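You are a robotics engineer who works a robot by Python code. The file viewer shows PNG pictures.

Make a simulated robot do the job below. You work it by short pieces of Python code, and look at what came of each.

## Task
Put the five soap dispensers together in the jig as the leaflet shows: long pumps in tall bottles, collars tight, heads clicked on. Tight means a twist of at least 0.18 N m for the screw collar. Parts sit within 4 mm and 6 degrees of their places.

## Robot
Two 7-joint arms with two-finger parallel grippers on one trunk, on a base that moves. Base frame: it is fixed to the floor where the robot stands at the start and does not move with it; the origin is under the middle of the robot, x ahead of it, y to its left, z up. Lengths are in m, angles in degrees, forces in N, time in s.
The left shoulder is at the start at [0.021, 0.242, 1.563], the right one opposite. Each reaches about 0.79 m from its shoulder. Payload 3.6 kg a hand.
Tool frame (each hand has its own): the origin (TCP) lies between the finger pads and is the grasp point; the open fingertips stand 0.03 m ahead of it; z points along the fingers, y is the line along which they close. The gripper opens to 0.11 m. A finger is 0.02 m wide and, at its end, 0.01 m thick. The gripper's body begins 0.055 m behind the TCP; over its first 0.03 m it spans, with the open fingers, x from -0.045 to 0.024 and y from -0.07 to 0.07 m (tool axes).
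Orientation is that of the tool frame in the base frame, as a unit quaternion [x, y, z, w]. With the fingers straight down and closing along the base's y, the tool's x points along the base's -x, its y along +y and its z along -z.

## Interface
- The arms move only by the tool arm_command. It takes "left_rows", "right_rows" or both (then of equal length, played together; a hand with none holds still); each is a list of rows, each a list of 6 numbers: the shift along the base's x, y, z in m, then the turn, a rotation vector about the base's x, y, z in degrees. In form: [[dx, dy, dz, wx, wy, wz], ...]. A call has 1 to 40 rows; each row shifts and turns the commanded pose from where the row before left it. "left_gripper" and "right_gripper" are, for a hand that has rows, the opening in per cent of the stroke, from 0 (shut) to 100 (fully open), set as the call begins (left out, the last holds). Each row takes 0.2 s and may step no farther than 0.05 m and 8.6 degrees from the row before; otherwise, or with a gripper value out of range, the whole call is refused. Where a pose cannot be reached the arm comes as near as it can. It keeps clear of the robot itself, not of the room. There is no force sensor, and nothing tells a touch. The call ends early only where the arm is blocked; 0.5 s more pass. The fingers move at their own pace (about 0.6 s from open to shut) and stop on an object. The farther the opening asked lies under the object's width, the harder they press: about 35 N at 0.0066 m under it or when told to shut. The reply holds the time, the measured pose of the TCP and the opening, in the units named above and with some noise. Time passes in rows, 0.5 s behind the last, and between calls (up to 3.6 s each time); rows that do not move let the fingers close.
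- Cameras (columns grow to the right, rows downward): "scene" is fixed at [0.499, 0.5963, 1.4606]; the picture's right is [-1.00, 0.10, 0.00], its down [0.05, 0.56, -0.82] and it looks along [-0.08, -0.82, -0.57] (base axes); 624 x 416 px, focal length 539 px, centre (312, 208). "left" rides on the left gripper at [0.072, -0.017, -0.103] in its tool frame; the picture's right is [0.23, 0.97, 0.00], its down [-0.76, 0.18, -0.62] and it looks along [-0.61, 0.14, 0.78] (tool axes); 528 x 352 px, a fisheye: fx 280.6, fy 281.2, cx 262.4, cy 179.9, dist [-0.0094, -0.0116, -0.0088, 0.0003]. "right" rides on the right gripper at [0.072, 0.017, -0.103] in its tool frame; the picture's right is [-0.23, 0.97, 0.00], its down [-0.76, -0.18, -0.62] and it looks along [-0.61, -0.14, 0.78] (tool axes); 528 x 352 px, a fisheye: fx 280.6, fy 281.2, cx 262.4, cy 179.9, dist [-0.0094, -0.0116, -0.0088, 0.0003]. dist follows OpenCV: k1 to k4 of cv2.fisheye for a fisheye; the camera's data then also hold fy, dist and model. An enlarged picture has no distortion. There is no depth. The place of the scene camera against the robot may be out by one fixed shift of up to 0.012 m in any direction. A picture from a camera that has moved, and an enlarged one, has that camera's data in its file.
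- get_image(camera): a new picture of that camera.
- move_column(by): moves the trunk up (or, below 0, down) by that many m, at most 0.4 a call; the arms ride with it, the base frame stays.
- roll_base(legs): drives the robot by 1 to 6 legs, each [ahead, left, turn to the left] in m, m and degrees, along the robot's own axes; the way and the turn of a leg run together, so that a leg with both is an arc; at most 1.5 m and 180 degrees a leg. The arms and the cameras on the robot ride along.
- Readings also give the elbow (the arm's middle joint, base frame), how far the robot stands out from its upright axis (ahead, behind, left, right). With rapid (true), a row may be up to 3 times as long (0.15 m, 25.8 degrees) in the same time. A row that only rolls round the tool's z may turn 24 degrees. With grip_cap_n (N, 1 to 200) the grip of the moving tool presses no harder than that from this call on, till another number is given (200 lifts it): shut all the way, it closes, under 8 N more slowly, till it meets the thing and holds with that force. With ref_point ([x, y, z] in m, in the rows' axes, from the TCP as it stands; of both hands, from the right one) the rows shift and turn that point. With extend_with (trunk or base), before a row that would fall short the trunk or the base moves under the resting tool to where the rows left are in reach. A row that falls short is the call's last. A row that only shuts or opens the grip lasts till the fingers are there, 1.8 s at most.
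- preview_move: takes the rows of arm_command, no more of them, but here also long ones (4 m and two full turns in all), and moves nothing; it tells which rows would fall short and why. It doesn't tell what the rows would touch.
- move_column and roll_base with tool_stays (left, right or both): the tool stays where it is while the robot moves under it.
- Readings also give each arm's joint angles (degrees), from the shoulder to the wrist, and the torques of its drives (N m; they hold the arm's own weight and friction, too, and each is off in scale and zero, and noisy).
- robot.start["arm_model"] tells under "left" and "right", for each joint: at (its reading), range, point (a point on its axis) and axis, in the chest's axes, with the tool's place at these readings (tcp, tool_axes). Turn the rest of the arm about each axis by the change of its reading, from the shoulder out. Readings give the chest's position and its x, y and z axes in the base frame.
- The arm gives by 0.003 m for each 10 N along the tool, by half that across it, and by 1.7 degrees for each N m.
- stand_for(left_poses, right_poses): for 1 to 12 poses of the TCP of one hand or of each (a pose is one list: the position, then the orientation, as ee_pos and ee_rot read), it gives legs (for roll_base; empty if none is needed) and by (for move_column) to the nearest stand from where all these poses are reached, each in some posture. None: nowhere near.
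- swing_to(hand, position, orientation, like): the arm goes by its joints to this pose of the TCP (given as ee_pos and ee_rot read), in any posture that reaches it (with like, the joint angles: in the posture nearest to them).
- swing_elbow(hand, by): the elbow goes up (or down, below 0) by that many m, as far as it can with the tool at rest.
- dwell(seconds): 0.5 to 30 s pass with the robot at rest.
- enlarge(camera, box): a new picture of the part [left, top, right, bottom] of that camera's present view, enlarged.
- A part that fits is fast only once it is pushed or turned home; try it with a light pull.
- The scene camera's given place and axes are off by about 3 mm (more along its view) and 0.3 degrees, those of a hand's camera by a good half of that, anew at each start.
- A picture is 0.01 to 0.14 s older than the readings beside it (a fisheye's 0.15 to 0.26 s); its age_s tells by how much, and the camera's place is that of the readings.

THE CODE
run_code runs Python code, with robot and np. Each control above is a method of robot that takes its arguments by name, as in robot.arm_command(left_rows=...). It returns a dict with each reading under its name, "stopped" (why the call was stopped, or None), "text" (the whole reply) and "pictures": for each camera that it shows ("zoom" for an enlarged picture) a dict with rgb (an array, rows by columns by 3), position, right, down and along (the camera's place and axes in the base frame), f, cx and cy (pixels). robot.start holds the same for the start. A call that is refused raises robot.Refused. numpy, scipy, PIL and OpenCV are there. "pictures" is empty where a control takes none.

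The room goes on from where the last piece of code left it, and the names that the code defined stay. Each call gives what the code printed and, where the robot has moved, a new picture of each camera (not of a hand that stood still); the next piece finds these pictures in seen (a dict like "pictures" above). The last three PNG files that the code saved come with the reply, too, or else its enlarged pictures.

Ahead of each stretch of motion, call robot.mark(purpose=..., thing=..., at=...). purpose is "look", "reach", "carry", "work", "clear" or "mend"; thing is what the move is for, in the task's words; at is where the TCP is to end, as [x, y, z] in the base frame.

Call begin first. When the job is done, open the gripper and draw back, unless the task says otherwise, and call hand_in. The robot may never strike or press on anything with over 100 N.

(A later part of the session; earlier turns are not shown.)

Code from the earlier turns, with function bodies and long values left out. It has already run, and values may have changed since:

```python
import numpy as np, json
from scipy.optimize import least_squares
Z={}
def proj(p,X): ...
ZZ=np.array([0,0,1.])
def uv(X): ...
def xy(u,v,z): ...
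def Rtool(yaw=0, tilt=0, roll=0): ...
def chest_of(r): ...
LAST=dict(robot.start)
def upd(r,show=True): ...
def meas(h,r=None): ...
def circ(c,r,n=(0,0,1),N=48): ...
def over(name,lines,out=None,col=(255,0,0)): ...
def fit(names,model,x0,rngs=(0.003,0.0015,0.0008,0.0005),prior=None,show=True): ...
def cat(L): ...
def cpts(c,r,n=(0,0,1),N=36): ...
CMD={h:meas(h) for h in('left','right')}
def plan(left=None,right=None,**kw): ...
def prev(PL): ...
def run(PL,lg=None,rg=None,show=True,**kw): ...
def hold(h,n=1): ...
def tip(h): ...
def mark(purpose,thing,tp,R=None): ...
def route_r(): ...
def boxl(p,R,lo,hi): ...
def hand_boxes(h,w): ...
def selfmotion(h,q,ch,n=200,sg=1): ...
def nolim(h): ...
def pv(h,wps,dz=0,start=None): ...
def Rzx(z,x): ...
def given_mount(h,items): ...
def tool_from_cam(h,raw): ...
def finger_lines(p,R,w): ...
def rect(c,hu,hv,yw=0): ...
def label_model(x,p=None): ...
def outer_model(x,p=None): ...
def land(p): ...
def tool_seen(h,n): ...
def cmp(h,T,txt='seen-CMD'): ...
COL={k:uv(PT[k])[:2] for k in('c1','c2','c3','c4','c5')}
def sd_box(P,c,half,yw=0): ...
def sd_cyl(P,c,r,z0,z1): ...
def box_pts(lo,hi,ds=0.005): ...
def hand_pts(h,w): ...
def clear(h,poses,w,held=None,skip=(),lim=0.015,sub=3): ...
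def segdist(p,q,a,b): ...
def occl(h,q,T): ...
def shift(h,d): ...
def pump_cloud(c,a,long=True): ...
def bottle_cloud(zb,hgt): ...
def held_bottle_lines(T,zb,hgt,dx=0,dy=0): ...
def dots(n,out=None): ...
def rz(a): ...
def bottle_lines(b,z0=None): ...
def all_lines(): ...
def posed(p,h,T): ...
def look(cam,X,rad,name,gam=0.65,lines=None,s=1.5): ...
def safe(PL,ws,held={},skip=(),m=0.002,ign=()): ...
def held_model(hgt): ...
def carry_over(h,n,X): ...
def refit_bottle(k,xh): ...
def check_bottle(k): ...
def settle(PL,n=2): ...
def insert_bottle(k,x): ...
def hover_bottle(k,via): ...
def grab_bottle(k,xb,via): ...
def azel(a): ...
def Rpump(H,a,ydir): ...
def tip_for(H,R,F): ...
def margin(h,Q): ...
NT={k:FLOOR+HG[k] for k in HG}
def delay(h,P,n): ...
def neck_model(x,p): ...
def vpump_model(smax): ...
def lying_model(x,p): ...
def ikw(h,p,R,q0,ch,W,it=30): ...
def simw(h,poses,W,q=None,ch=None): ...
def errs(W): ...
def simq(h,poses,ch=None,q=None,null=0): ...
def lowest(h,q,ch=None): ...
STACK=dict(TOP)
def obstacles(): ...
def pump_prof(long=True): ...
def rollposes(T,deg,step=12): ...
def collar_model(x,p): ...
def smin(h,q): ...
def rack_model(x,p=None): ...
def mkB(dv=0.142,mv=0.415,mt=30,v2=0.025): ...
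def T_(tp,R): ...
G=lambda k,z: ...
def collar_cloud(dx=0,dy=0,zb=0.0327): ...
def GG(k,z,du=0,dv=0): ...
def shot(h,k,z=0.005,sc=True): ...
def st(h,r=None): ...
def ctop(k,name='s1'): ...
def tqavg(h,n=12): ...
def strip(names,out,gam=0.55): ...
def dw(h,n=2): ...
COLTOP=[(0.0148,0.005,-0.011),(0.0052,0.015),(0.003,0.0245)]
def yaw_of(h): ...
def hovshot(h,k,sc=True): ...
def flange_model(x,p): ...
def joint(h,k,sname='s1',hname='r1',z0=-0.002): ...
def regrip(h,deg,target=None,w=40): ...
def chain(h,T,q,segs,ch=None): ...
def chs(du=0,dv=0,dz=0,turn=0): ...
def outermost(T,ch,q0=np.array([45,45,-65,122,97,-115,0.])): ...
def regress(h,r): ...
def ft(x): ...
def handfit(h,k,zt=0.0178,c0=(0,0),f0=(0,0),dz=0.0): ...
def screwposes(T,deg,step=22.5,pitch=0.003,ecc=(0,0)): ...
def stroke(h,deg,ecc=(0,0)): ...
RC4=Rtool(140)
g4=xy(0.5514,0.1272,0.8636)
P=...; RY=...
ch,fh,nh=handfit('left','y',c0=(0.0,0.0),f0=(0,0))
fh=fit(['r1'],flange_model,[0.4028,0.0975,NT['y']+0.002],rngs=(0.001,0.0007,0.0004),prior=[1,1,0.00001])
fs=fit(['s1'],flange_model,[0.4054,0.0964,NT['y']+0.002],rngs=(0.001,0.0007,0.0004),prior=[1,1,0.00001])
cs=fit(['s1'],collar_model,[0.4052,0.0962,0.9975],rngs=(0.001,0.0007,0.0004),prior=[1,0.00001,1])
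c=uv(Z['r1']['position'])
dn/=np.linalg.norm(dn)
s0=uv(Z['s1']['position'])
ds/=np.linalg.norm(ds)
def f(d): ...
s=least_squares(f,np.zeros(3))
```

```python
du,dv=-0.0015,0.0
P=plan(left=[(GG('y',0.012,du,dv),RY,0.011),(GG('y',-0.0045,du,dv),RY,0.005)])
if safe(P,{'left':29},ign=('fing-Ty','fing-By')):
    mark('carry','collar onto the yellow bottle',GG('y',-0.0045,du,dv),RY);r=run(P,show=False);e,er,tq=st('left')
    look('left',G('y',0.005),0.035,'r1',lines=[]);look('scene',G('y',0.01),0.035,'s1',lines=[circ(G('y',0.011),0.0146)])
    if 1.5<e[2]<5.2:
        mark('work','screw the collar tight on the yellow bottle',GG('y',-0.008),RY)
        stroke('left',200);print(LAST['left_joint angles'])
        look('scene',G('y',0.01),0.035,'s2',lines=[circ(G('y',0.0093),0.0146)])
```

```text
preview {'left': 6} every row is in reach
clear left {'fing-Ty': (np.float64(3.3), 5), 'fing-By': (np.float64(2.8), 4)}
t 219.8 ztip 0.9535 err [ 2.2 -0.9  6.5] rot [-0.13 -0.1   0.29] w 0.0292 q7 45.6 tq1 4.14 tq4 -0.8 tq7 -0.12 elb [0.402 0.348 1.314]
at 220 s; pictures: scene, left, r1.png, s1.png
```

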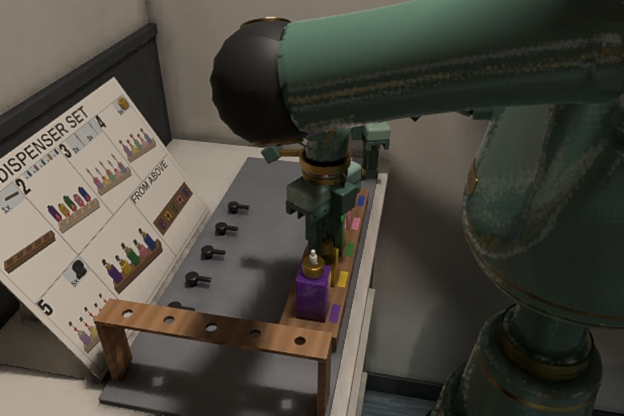

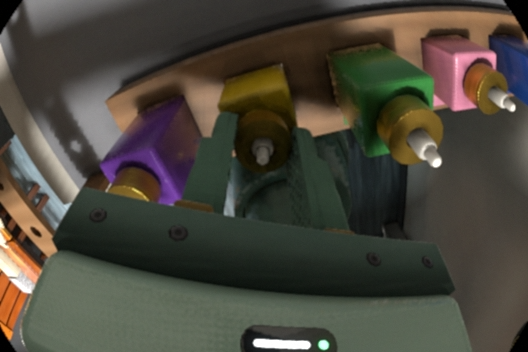

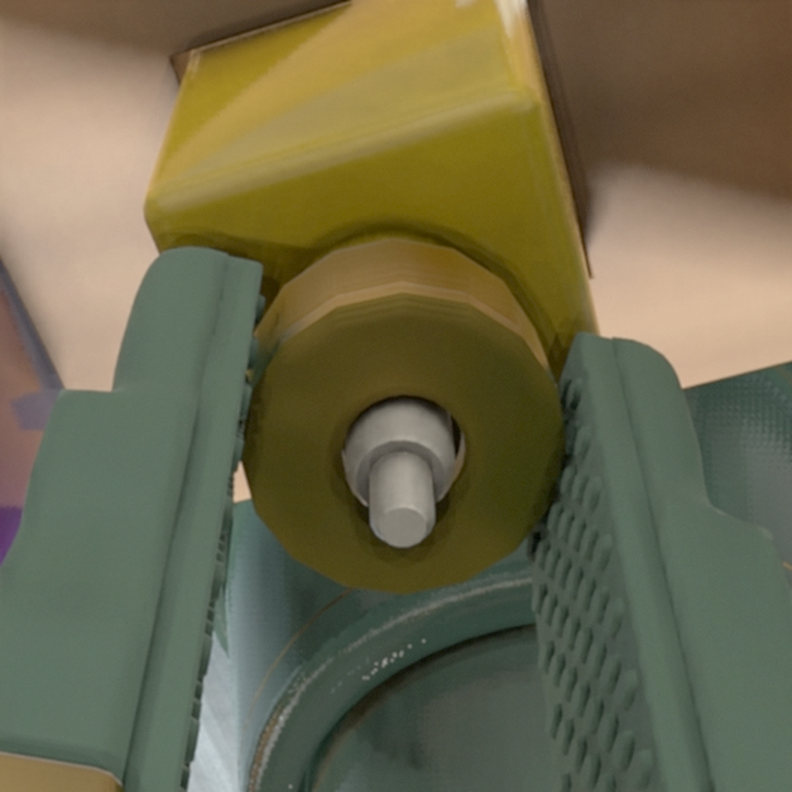

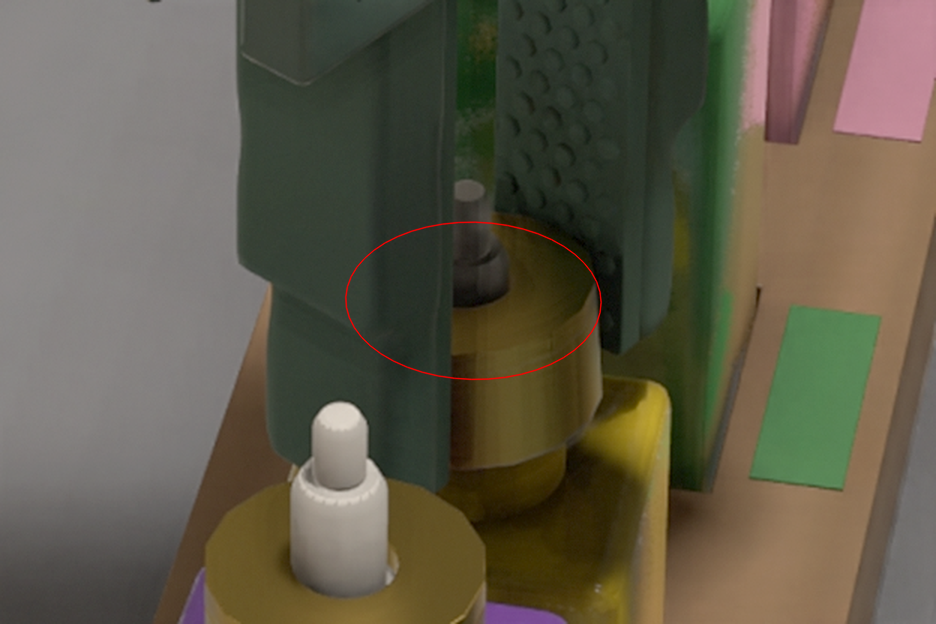

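```python
def tcollar(x,p):
    a=xy(np.tan(np.radians(x[3])),np.tan(np.radians(x[4])),1)-xy(0,0,0);a/=np.linalg.norm(a);c=xy(*x[:3])
    return cat([cpts(c,0.0147,a,48),cpts(c,0.0056,a)])
look('left',G('y',0.005),0.03,'r1');look('scene',G('y',0.005),0.03,'s1')
p,R=CMD['left'];C=uv(p+R.apply([0.001,0,0.017]))
x1=fit(['r1'],tcollar,[*C,9,-5],rngs=(0.002,0.001,0.0005),prior=[0.003,0.003,0.003,30,30]);print('in hand',R.inv().apply(xy(*x1[:3])-p)*1000)
x2=fit(['s1'],tcollar,[0.4055,0.096,NT['y']+0.014,x1[3],x1[4]],rngs=(0.002,0.001,0.0005),prior=[0.002,0.0005,0.003,5,5])
def tl_(x):
    a=xy(np.tan(np.radians(x[3])),np.tan(np.radians(x[4])),1)-xy(0,0,0);a/=np.linalg.norm(a);c=xy(*x[:3]);return [circ(c,0.0147,a),circ(c,0.0056,a),circ(c-a*0.0157,0.0147,a)]
over('r1',tl_(x1));over('s1',tl_(x2)+[circ(G('y',0),0.0111),circ(G('y',-0.014),0.0111)])
```

```text
fit ['r1'] [ 0.4037  0.0959  0.9609  6.3519 -5.0343] n 88 inl 0.88 med 0.08mm
in hand [ 0.304   0.3448 16.119 ]
fit ['s1'] [ 0.4061  0.0961  0.9647  5.6412 -3.075 ] n 49 inl 0.84 med 0.09mm
at 220 s; pictures: r1.png, s1.png
```

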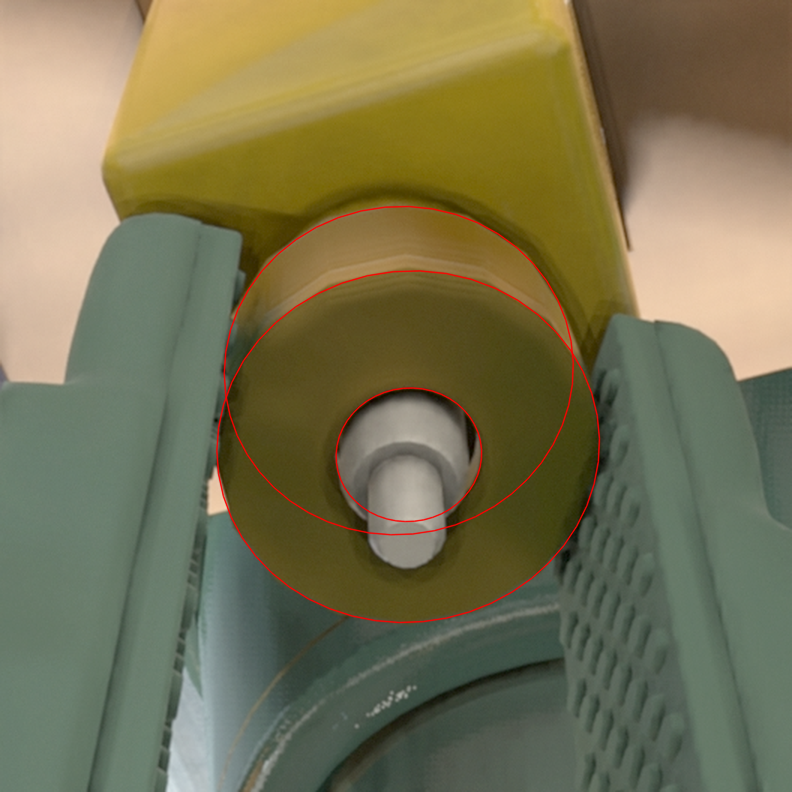

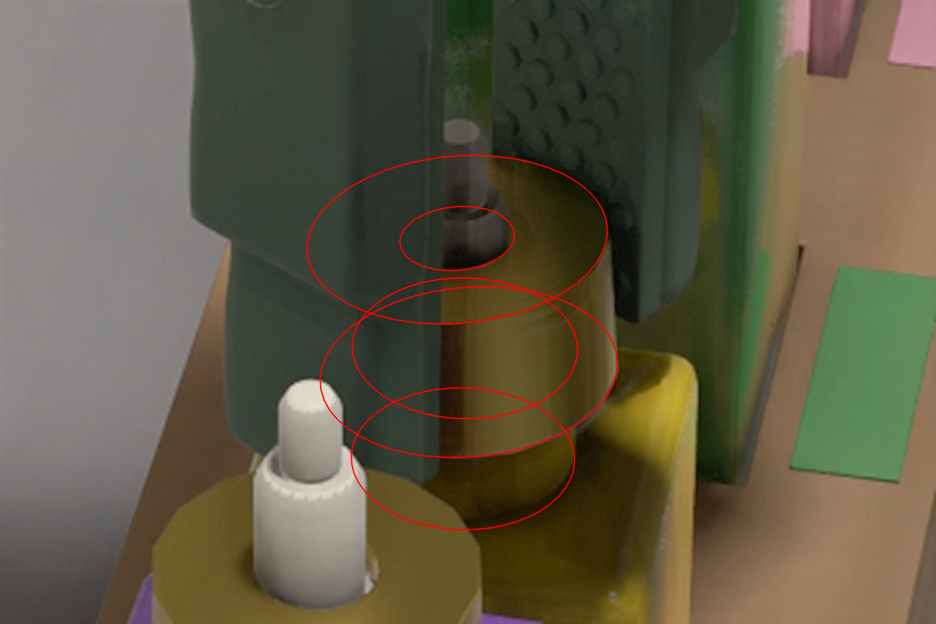

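```python
mark('mend','collar on the yellow bottle',GG('y',-0.0015,-0.001,-0.0003),RY)
T=CMD['left'];d=GG('y',-0.0015,-0.001,-0.0003)-tip('left')
P={'left':[(T[0]+d,T[1])]*2+[(p+d,R) for p,R in rollposes(T,90,22.5)]}
if prev(P):
    r=run(P,lg=40,show=False);st('left');print(LAST['left_joint angles'])
```

```text
preview {'left': 6} every row is in reach
t 221.7 ztip 0.9501 err [1.8 0.7 0.1] rot [-0.11 -0.23  0.28] w 0.04 q7 126.0 tq1 9.01 tq4 0.47 tq7 -0.09 elb [0.384 0.37  1.262]
[68.0, 5.1, -105.1, 90.0, -140.4, 88.2, 126.0]
at 222 s; pictures: scene, left
```

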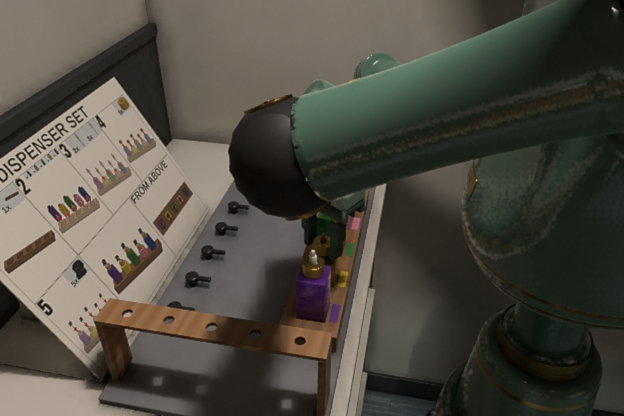

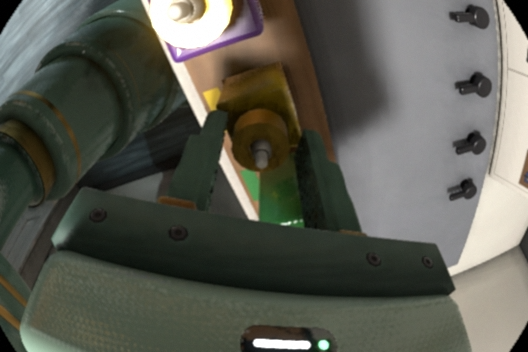

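```python
look('left',G('y',0.005),0.03,'r1');look('scene',G('y',0.005),0.03,'s1')
x1=fit(['r1'],tcollar,[0.4041,0.096,NT['y']+0.011,0,0],rngs=(0.003,0.002,0.001,0.0005),prior=[0.003,0.003,0.003,30,30])
over('r1',tl_(x1));over('s1',[circ(G('y',0.011),0.0147),circ(G('y',-0.014),0.0111)])
```

```text
fit ['r1'] [ 0.403   0.0958  0.9639  0.1122 -0.4906] n 83 inl 0.92 med 0.07mm
at 222 s; pictures: r1.png, s1.png
```

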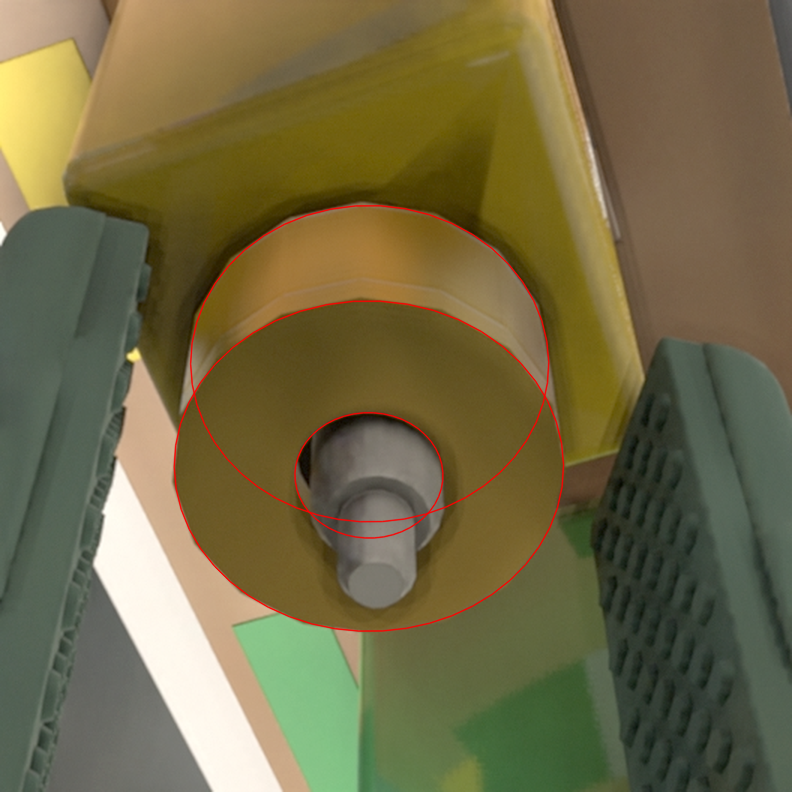

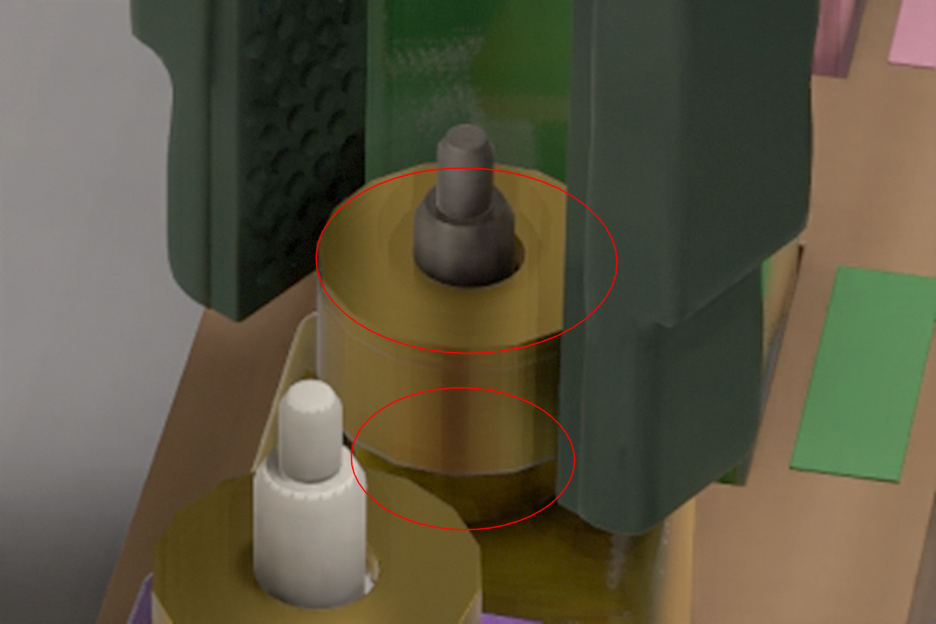

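```python
mark('work','screw the collar tight on the yellow bottle',GG('y',-0.008),RY)
T=CMD['left'];d=xy(-0.0009,-0.0002,0)-xy(0,0,0)
r=run({'left':[(T[0]+d,T[1])]*3},lg=0,show=False);st('left')
T=CMD['left'];T1=(T[0]-ZZ*0.0025,T[1])
P={'left':[T1]+screwposes(T1,-300,23.5)}
if prev(P) and 0.028<LAST['left_grip_width']<0.030:
    r=run(P,show=False);st('left');print(LAST['left_joint angles'])
    look('scene',G('y',0.01),0.035,'s1',lines=[circ(G('y',0.0087),0.0146)]);look('left',G('y',0.005),0.03,'r1',lines=[])
```

```text
t 222.6 ztip 0.9509 err [1.9 1.3 0.9] rot [-0.02 -0.16  0.03] w 0.0291 q7 126.0 tq1 8.97 tq4 0.87 tq7 -0.12 elb [0.384 0.37  1.262]
preview {'left': 14} every row is in reach
t 225.9 ztip 0.9481 err [ 0.9 -1.   3.1] rot [ 0.32 -0.13  0.29] w 0.0291 q7 -155.7 tq1 8.21 tq4 -2.08 tq7 -0.14 elb [0.407 0.305 1.366]
[89.8, -8.0, -133.3, 89.2, -106.3, 55.2, -155.7]
at 226 s; pictures: scene, left, s1.png, r1.png
```

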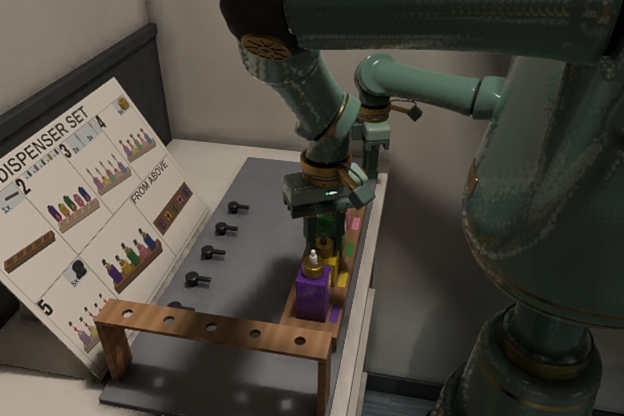

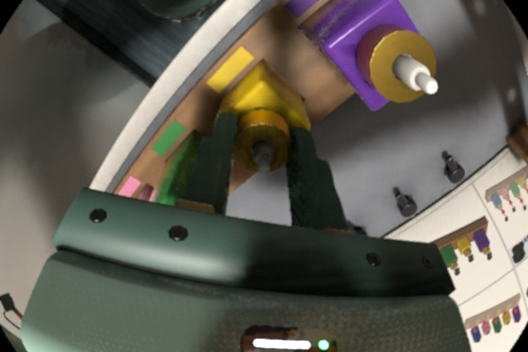

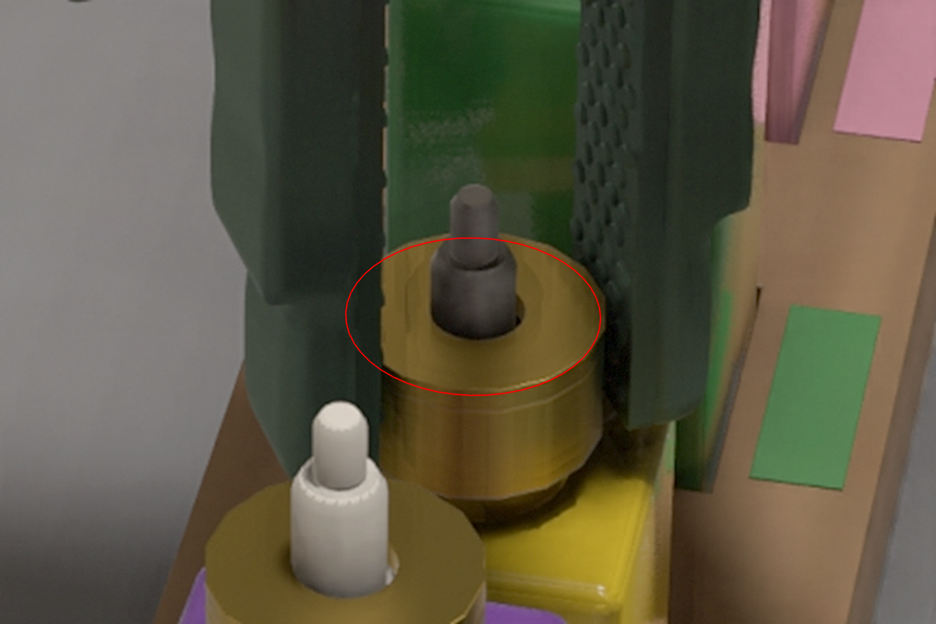

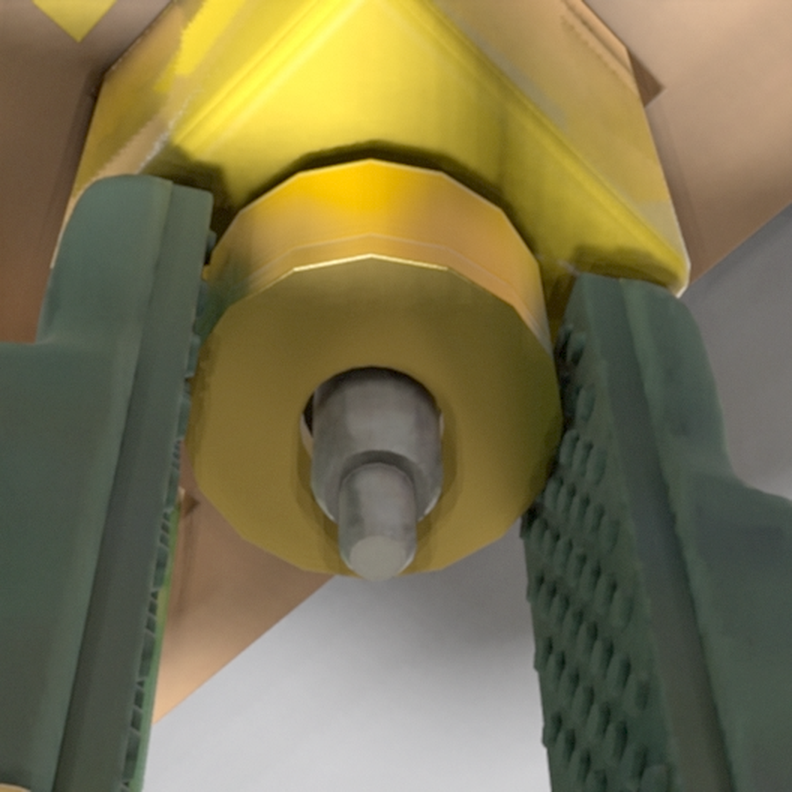

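```python
regrip('left',292.5,GG('y',-0.0048,-0.0017,-0.0003));stroke('left',292.5)
regrip('left',225);e,er,tq=stroke('left',165)
look('left',G('y',0.0),0.03,'r1',lines=[]);look('scene',G('y',0.01),0.035,'s1',lines=[circ(G('y',0.005),0.0146)])
print(yaw_of('left'),LAST['left_joint angles'])
```

```text
preview {'left': 14} every row is in reach
t 229.4 ztip 0.9478 err [ 0.6 -0.3  1.1] rot [-0.19 -0.13  0.1 ] w 0.0401 q7 114.2 tq1 8.52 tq4 0.72 tq7 -0.11 elb [0.377 0.377 1.24 ]
t 229.9 ztip 0.9467 err [ 1.5 -2.8  0. ] rot [-0.09 -0.07  0.1 ] w 0.0286 q7 114.2 tq1 9.39 tq4 1.21 tq7 -0.14 elb [0.377 0.377 1.24 ]
preview {'left': 13} every row is in reach
t 233.0 ztip 0.9434 err [ 1.2 -0.6 -0.9] rot [ 0.53 -0.21 -0.29] w 0.0286 q7 -156.7 tq1 9.48 tq4 -2.31 tq7 -0.07 elb [0.406 0.307 1.361]
preview {'left': 11} every row is in reach
t 235.7 ztip 0.9434 err [ 1.5  0.5 -0.9] rot [-0.23  0.22  0.42] w 0.0398 q7 49.8 tq1 8.88 tq4 0.8 tq7 -0.08 elb [0.381 0.375 1.254]
t 236.2 ztip 0.9439 err [ 1.6  0.3 -0.4] rot [-0.23  0.11  0.05] w 0.029 q7 49.3 tq1 9.83 tq4 0.89 tq7 -0.13 elb [0.381 0.375 1.254]
preview {'left': 8} every row is in reach
t 238.3 ztip 0.9417 err [ 0.8 -0.2 -1.2] rot [ 0.24 -0.08  0.42] w 0.0291 q7 -98.7 tq1 9.92 tq4 -0.9 tq7 -0.44 elb [0.406 0.325 1.341]
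3.9438878050147597e-13 [85.0, -4.3, -127.8, 88.7, -113.8, 62.1, -98.7]
at 238 s; pictures: scene, left, r1.png, s1.png
```

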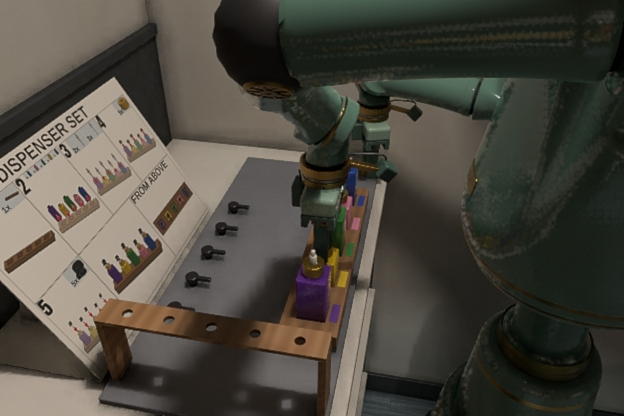

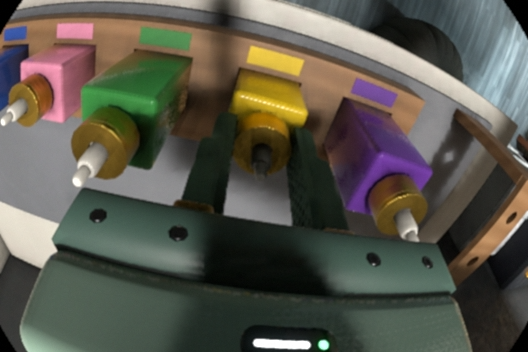

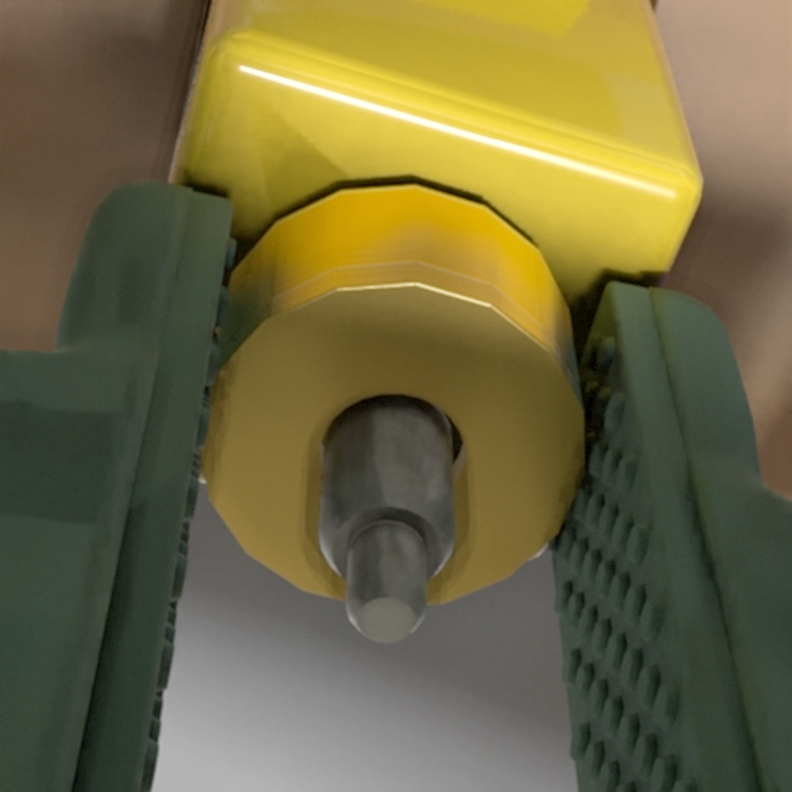

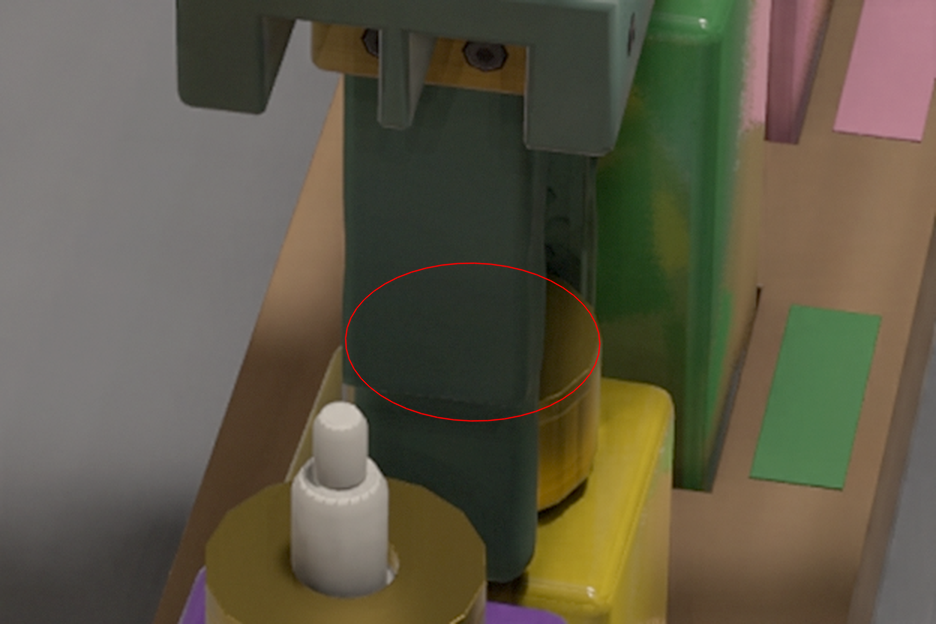

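```python
STACK['y']=list(COLTOP);COL.pop('c1')
mark('clear','collar on the yellow bottle',tip('left')+ZZ*0.16)
r=run(hold('left',1),lg=45,show=False);st('left')
mark('carry','collar onto the blue bottle',G('b',0.033))
def column(by,stay=None):
    r=robot.move_column(by=by,**({'tool_stays':stay} if stay else {}));upd(r,False);print(r['stopped'],'chest',np.round(uv(r['chest position']),4))
    for h in('left','right'):
        if stay not in(h,'both'): shift(h,ZZ*by)
        st(h);print('   ',r[h+'_joint angles'])
    if r['stopped'] or 'short' in r['text']: print(r['text'][:800])
    return r
r=column(0.08)
```

```text
t 238.8 ztip 0.9414 err [ 1.1 -0.5 -1.5] rot [ 0.24 -0.08 -0.04] w 0.0452 q7 -99.3 tq1 9.97 tq4 -1.15 tq7 -0.15 elb [0.408 0.326 1.338]
None chest [0.0754 0.1291 1.4734]
t 240.4 ztip 1.0234 err [ 1.3 -0.5  0.5] rot [ 0.34  0.05 -0.17] w 0.0452 q7 -99.6 tq1 10.25 tq4 -1.27 tq7 -0.06 elb [0.399 0.317 1.427]
    [85.3, -5.8, -129.8, 87.2, -110.2, 59.4, -99.6]
t 240.4 ztip 0.9440 err [-0.1 -1.5 -1. ] rot [-0.07 -0.15 -0.15] w 0.029 q7 13.7 tq1 5.48 tq4 5.5 tq7 0.04 elb [ 0.089 -0.274  1.202]
    [-7.1, 31.0, 2.0, 94.2, 64.1, -105.1, 13.7]
at 240 s; pictures: scene, right, left
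```

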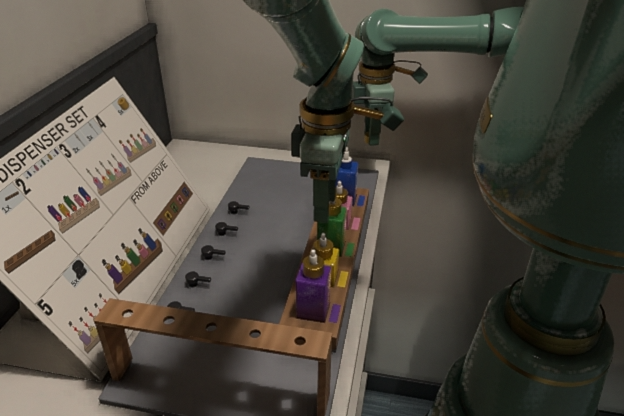

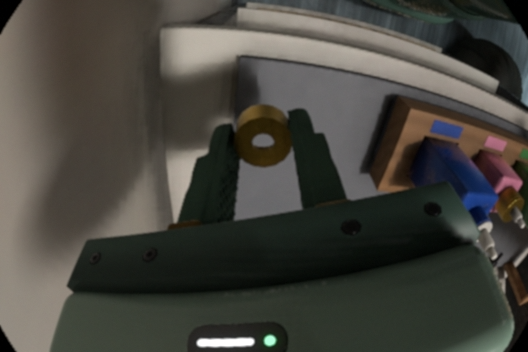

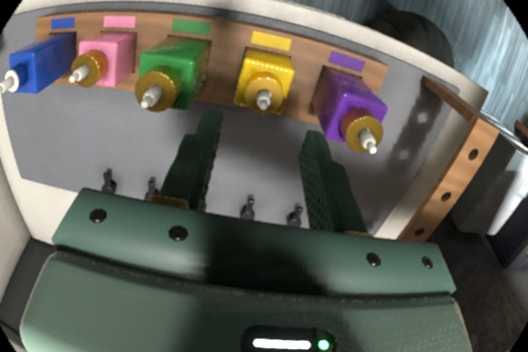

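```python
sm=selfmotion('right',LAST['right_joint angles'],chest_of(LAST),n=30,sg=-1)
for s in sm[:24:4]: print(np.round(s[0]),np.round(s[3],3))
zt=[s[3][2] for s in sm if s[3][1]>-0.185][0];by=zt-LAST['right_elbow'][2];print(by)
r=robot.swing_elbow(hand='right',by=float(by));upd(r,False);print(r['stopped']);st('right');print(r['right_joint angles'])
if uv(r['right_elbow'])[1]>-0.23: r=column(0.08,'left')
```

```text
[  -7.   29.    4.   94.   63. -106.   13.] [ 0.088 -0.267  1.201]
[  -6.   23.   10.   94.   59. -111.    8.] [ 0.09  -0.237  1.186]
[  -4.   16.   16.   94.   55. -115.    3.] [ 0.097 -0.206  1.174]
[  -2.   10.   22.   94.   49. -117.   -2.] [ 0.107 -0.177  1.167]
[   0.    4.   28.   94.   44. -118.   -8.] [ 0.12  -0.149  1.163]
[   3.   -1.   34.   94.   38. -118.  -14.] [ 0.135 -0.124  1.163]
-0.03370981690049879
None
t 241.2 ztip 0.9445 err [ 0.3  0.5 -0.5] rot [ 0.04 -0.11 -0.15] w 0.029 q7 4.5 tq1 6.27 tq4 5.86 tq7 0.03 elb [ 0.091 -0.214  1.176]
[-4.9, 17.2, 15.2, 94.3, 55.7, -114.2, 4.5]
None chest [0.0728 0.1296 1.5519]
t 243.1 ztip 1.0218 err [ 0.4 -0.2 -1.1] rot [ 0.34  0.05 -0.17] w 0.0452 q7 -103.8 tq1 10.0 tq4 -1.3 tq7 -0.11 elb [0.378 0.299 1.444]
    [73.2, -9.2, -134.3, 72.2, -110.6, 54.2, -103.8]
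t 243.1 ztip 1.0233 err [-0.1  0.2 -1.7] rot [-0.07 -0.15 -0.15] w 0.029 q7 13.8 tq1 5.34 tq4 5.62 tq7 -0.04 elb [ 0.085 -0.273  1.283]
    [-7.0, 31.1, 1.7, 93.9, 64.2, -105.2, 13.8]
at 243 s; pictures: scene, right
```

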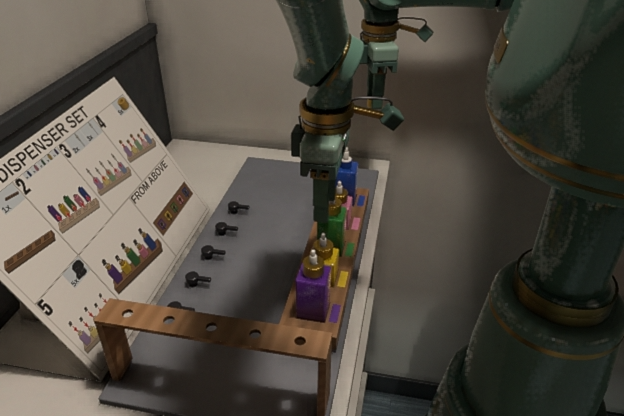

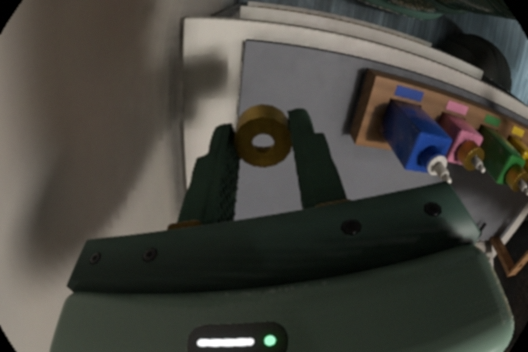

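```python
ch0=chest_of(LAST);print([round(outermost(T_(tp,Rtool(80)),ch0),3) for tp in(G('b',-0.005),G('b',0.033),xy(0.39,-0.2,1.025))])
RBl=Rtool(70)
P=settle(plan(right=[(xy(0.398,-0.165,1.025),Rtool(58)),(GG('b',0.033,0.0,0.001),RBl,0.02)]),2)
S=simq('right',P['right']);print(min(s[3][1] for s in S),np.round(S[-1][0]))
if safe(P,{'right':29},{'right':collar_cloud(0.001)}):
    mark('carry','collar onto the blue bottle',G('b',0.033),RBl);r=run(P)
```

```text
[np.float64(-0.305), np.float64(-0.322), np.float64(-0.362)]
-0.27375763900002753 [   5.   28.  -28.   95.   60. -106.  -10.]
preview {'right': 13} every row is in reach
clear right {'held-Tb': (np.float64(9.2), 9), 'fing-Tb': (np.float64(14.1), 10)}
right t 245.7 tip [ 0.4052 -0.1269  1.0131] err mm [ 0.2 -0.4  0.6] deg [ 0.41  0.07 -0.17] w 0.029 
    q [4.1, 24.8, -23.9, 95.1, 58.7, -107.3, -11.9] tq [7.2, 4.42, 3.38, 5.9, 0.04, -0.07, 0.01] elbow [ 0.135 -0.23   1.267] chest z 1.5519
at 246 s; pictures: scene, right
```

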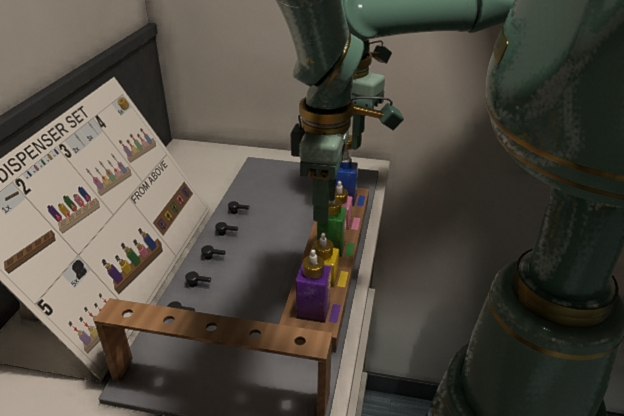

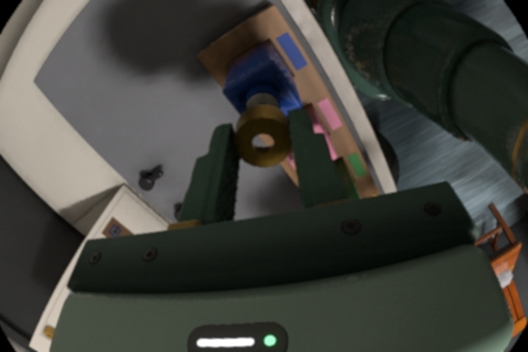

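```python
hovshot('right','b')
```

```text
at 246 s; pictures: r1.png, s1.png
```

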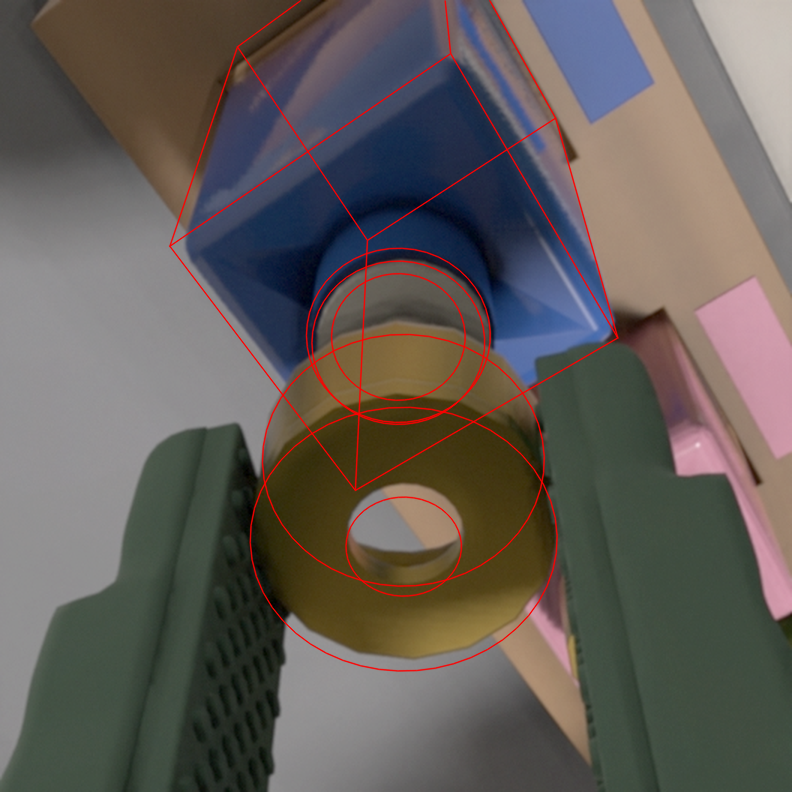

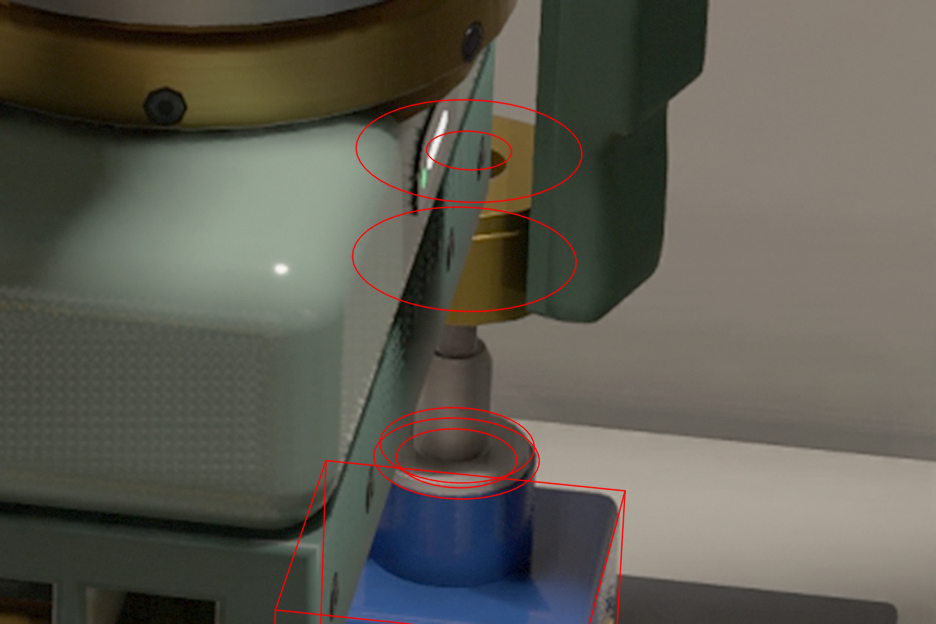

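```python
p,R=CMD['right'];C=uv(p+R.apply([0.001,0,0.0175]))
ch=fit(['r1'],collar_model,C,rngs=(0.002,0.001,0.0005),prior=[0.002,0.002,0.002]);print('in hand',R.inv().apply(xy(*ch)-p)*1000)
fh=fit(['r1'],flange_model,[0.4048,-0.1265,NT['b']+0.002],rngs=(0.0015,0.001,0.0007,0.0004),prior=[1,1,0.00001])
fs=fit(['s1'],flange_model,[0.4052,-0.1262,NT['b']+0.002],rngs=(0.001,0.0007,0.0004),prior=[1,1,0.00001])
def carc(x,pp):
    X,T=cat([cpts(xy(*x[:3]),0.0146,N=96),cpts(xy(*x[:3]),0.0055,N=48),cpts(xy(*x[:3])-ZZ*0.0157,0.0146,N=96)]);U=proj(pp,X);X=X.copy()
    U0=proj(pp,np.array([xy(*x[:3])]))[0];W=pp['rgb'].shape[1]*pp['s']
    return X,T
over('r1',[circ(xy(*fh),0.01025),circ(xy(*ch),0.0146)])
cs=ch+[0,0,-0.0015];over('s1',[circ(xy(*fs),0.01025),circ(xy(*cs),0.0146),circ(xy(*cs),0.0055),circ(xy(*cs)-ZZ*0.0157,0.0146)])
print(ch,fh,fs,fh-ch)
```

```text
fit ['r1'] [ 0.4046 -0.127   1.0241] n 87 inl 0.94 med 0.05mm
in hand [ 0.5004  0.3057 18.4062]
fit ['r1'] [ 0.4045 -0.1275  0.9815] n 36 inl 0.89 med 0.04mm
fit ['s1'] [ 0.4049 -0.1269  0.9815] n 38 inl 0.68 med 0.16mm
[ 0.4046 -0.127   1.0241] [ 0.4045 -0.1275  0.9815] [ 0.4049 -0.1269  0.9815] [-0.0002 -0.0005 -0.0426]
at 246 s; pictures: r1.png, s1.png
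```

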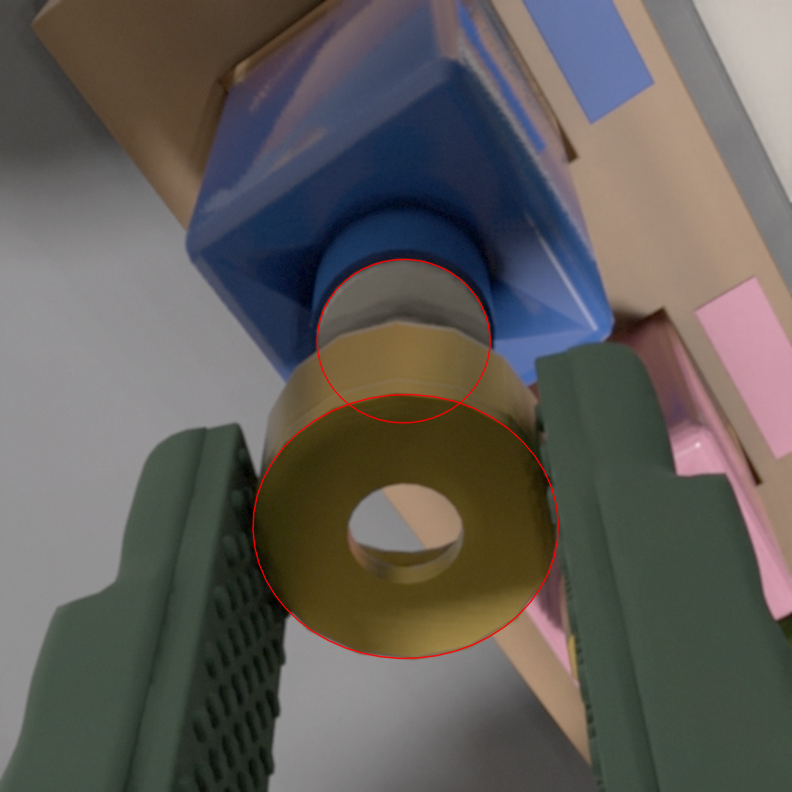

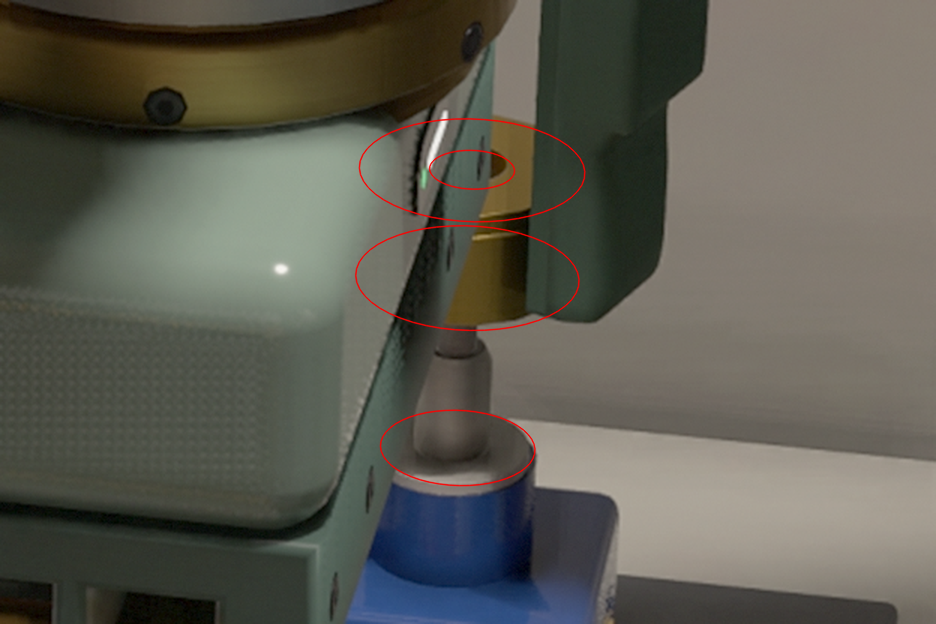

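```python
du,dv=-0.0002,0.0001
P=plan(right=[(GG('b',0.014,du,dv),RBl,0.011),(GG('b',-0.003,du,dv),RBl,0.005)])
if safe(P,{'right':29},ign=('fing-Tb','fing-Bb')):
    mark('carry','collar onto the blue bottle',GG('b',-0.003,du,dv),RBl);r=run(P,show=False);e,er,tq=st('right')
    look('right',G('b',0.005),0.035,'r1',lines=[]);look('scene',G('b',0.01),0.035,'s1',lines=[circ(G('b',0.011),0.0146)])
    p,R=CMD['right'];x1=fit(['r1'],tcollar,[*uv(p+R.apply([0.0005,0,0.018])),0,0],rngs=(0.002,0.001,0.0005),prior=[0.003,0.003,0.003,30,30])
```

```text
preview {'right': 6} every row is in reach
clear right {'fing-Tb': (np.float64(3.8), 4), 'fing-Bb': (np.float64(3.3), 5)}
t 247.4 ztip 0.9795 err [ 1.3 -0.2  3. ] rot [ 0.16 -0.   -0.22] w 0.029 q7 -16.9 tq1 5.05 tq4 3.62 tq7 0.03 elb [ 0.142 -0.225  1.263]
fit ['r1'] [ 0.4047 -0.1275  0.9874  0.1324  0.3972] n 82 inl 0.87 med 0.06mm
at 247 s; pictures: scene, right, r1.png, s1.png
```

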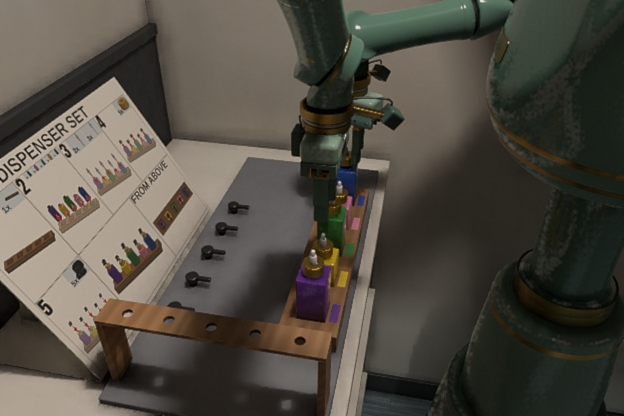

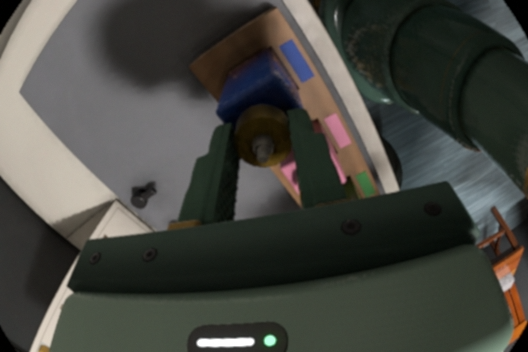

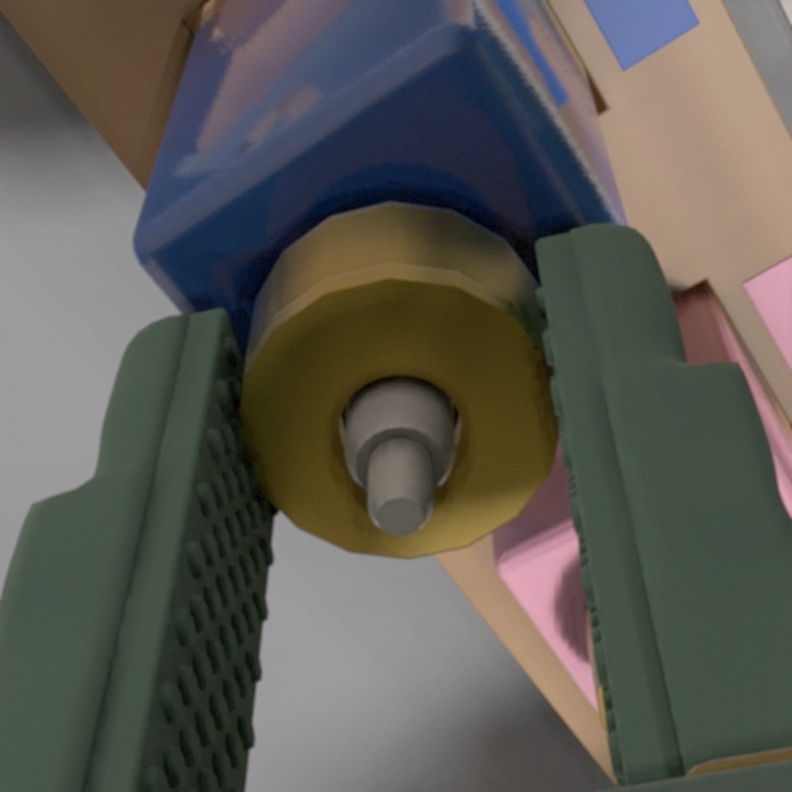

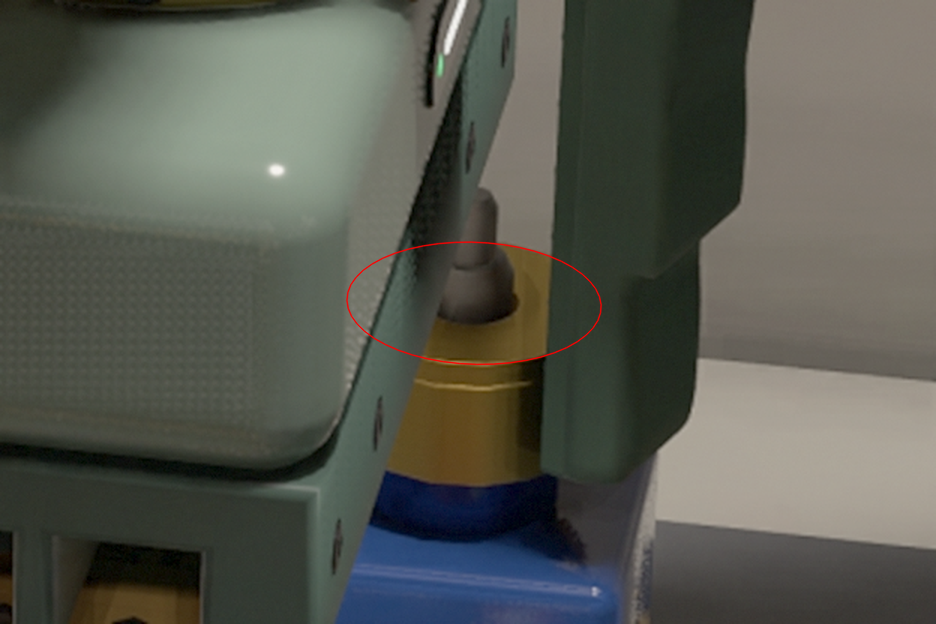

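```python
mark('work','screw the collar tight on the blue bottle',GG('b',-0.008),RBl)
stroke('right',170,ecc=(0.0008,0));look('right',G('b',0.005),0.035,'r1',lines=[]);look('scene',G('b',0.01),0.035,'s1',lines=[circ(G('b',0.011),0.0146)])
```

```text
preview {'right': 8} every row is in reach
t 249.4 ztip 0.9777 err [2.1 0.7 2.6] rot [-0.1   0.24  0.14] w 0.029 q7 124.6 tq1 5.19 tq4 4.3 tq7 0.06 elb [ 0.123 -0.089  1.24 ]
at 249 s; pictures: scene, right, r1.png, s1.png
```

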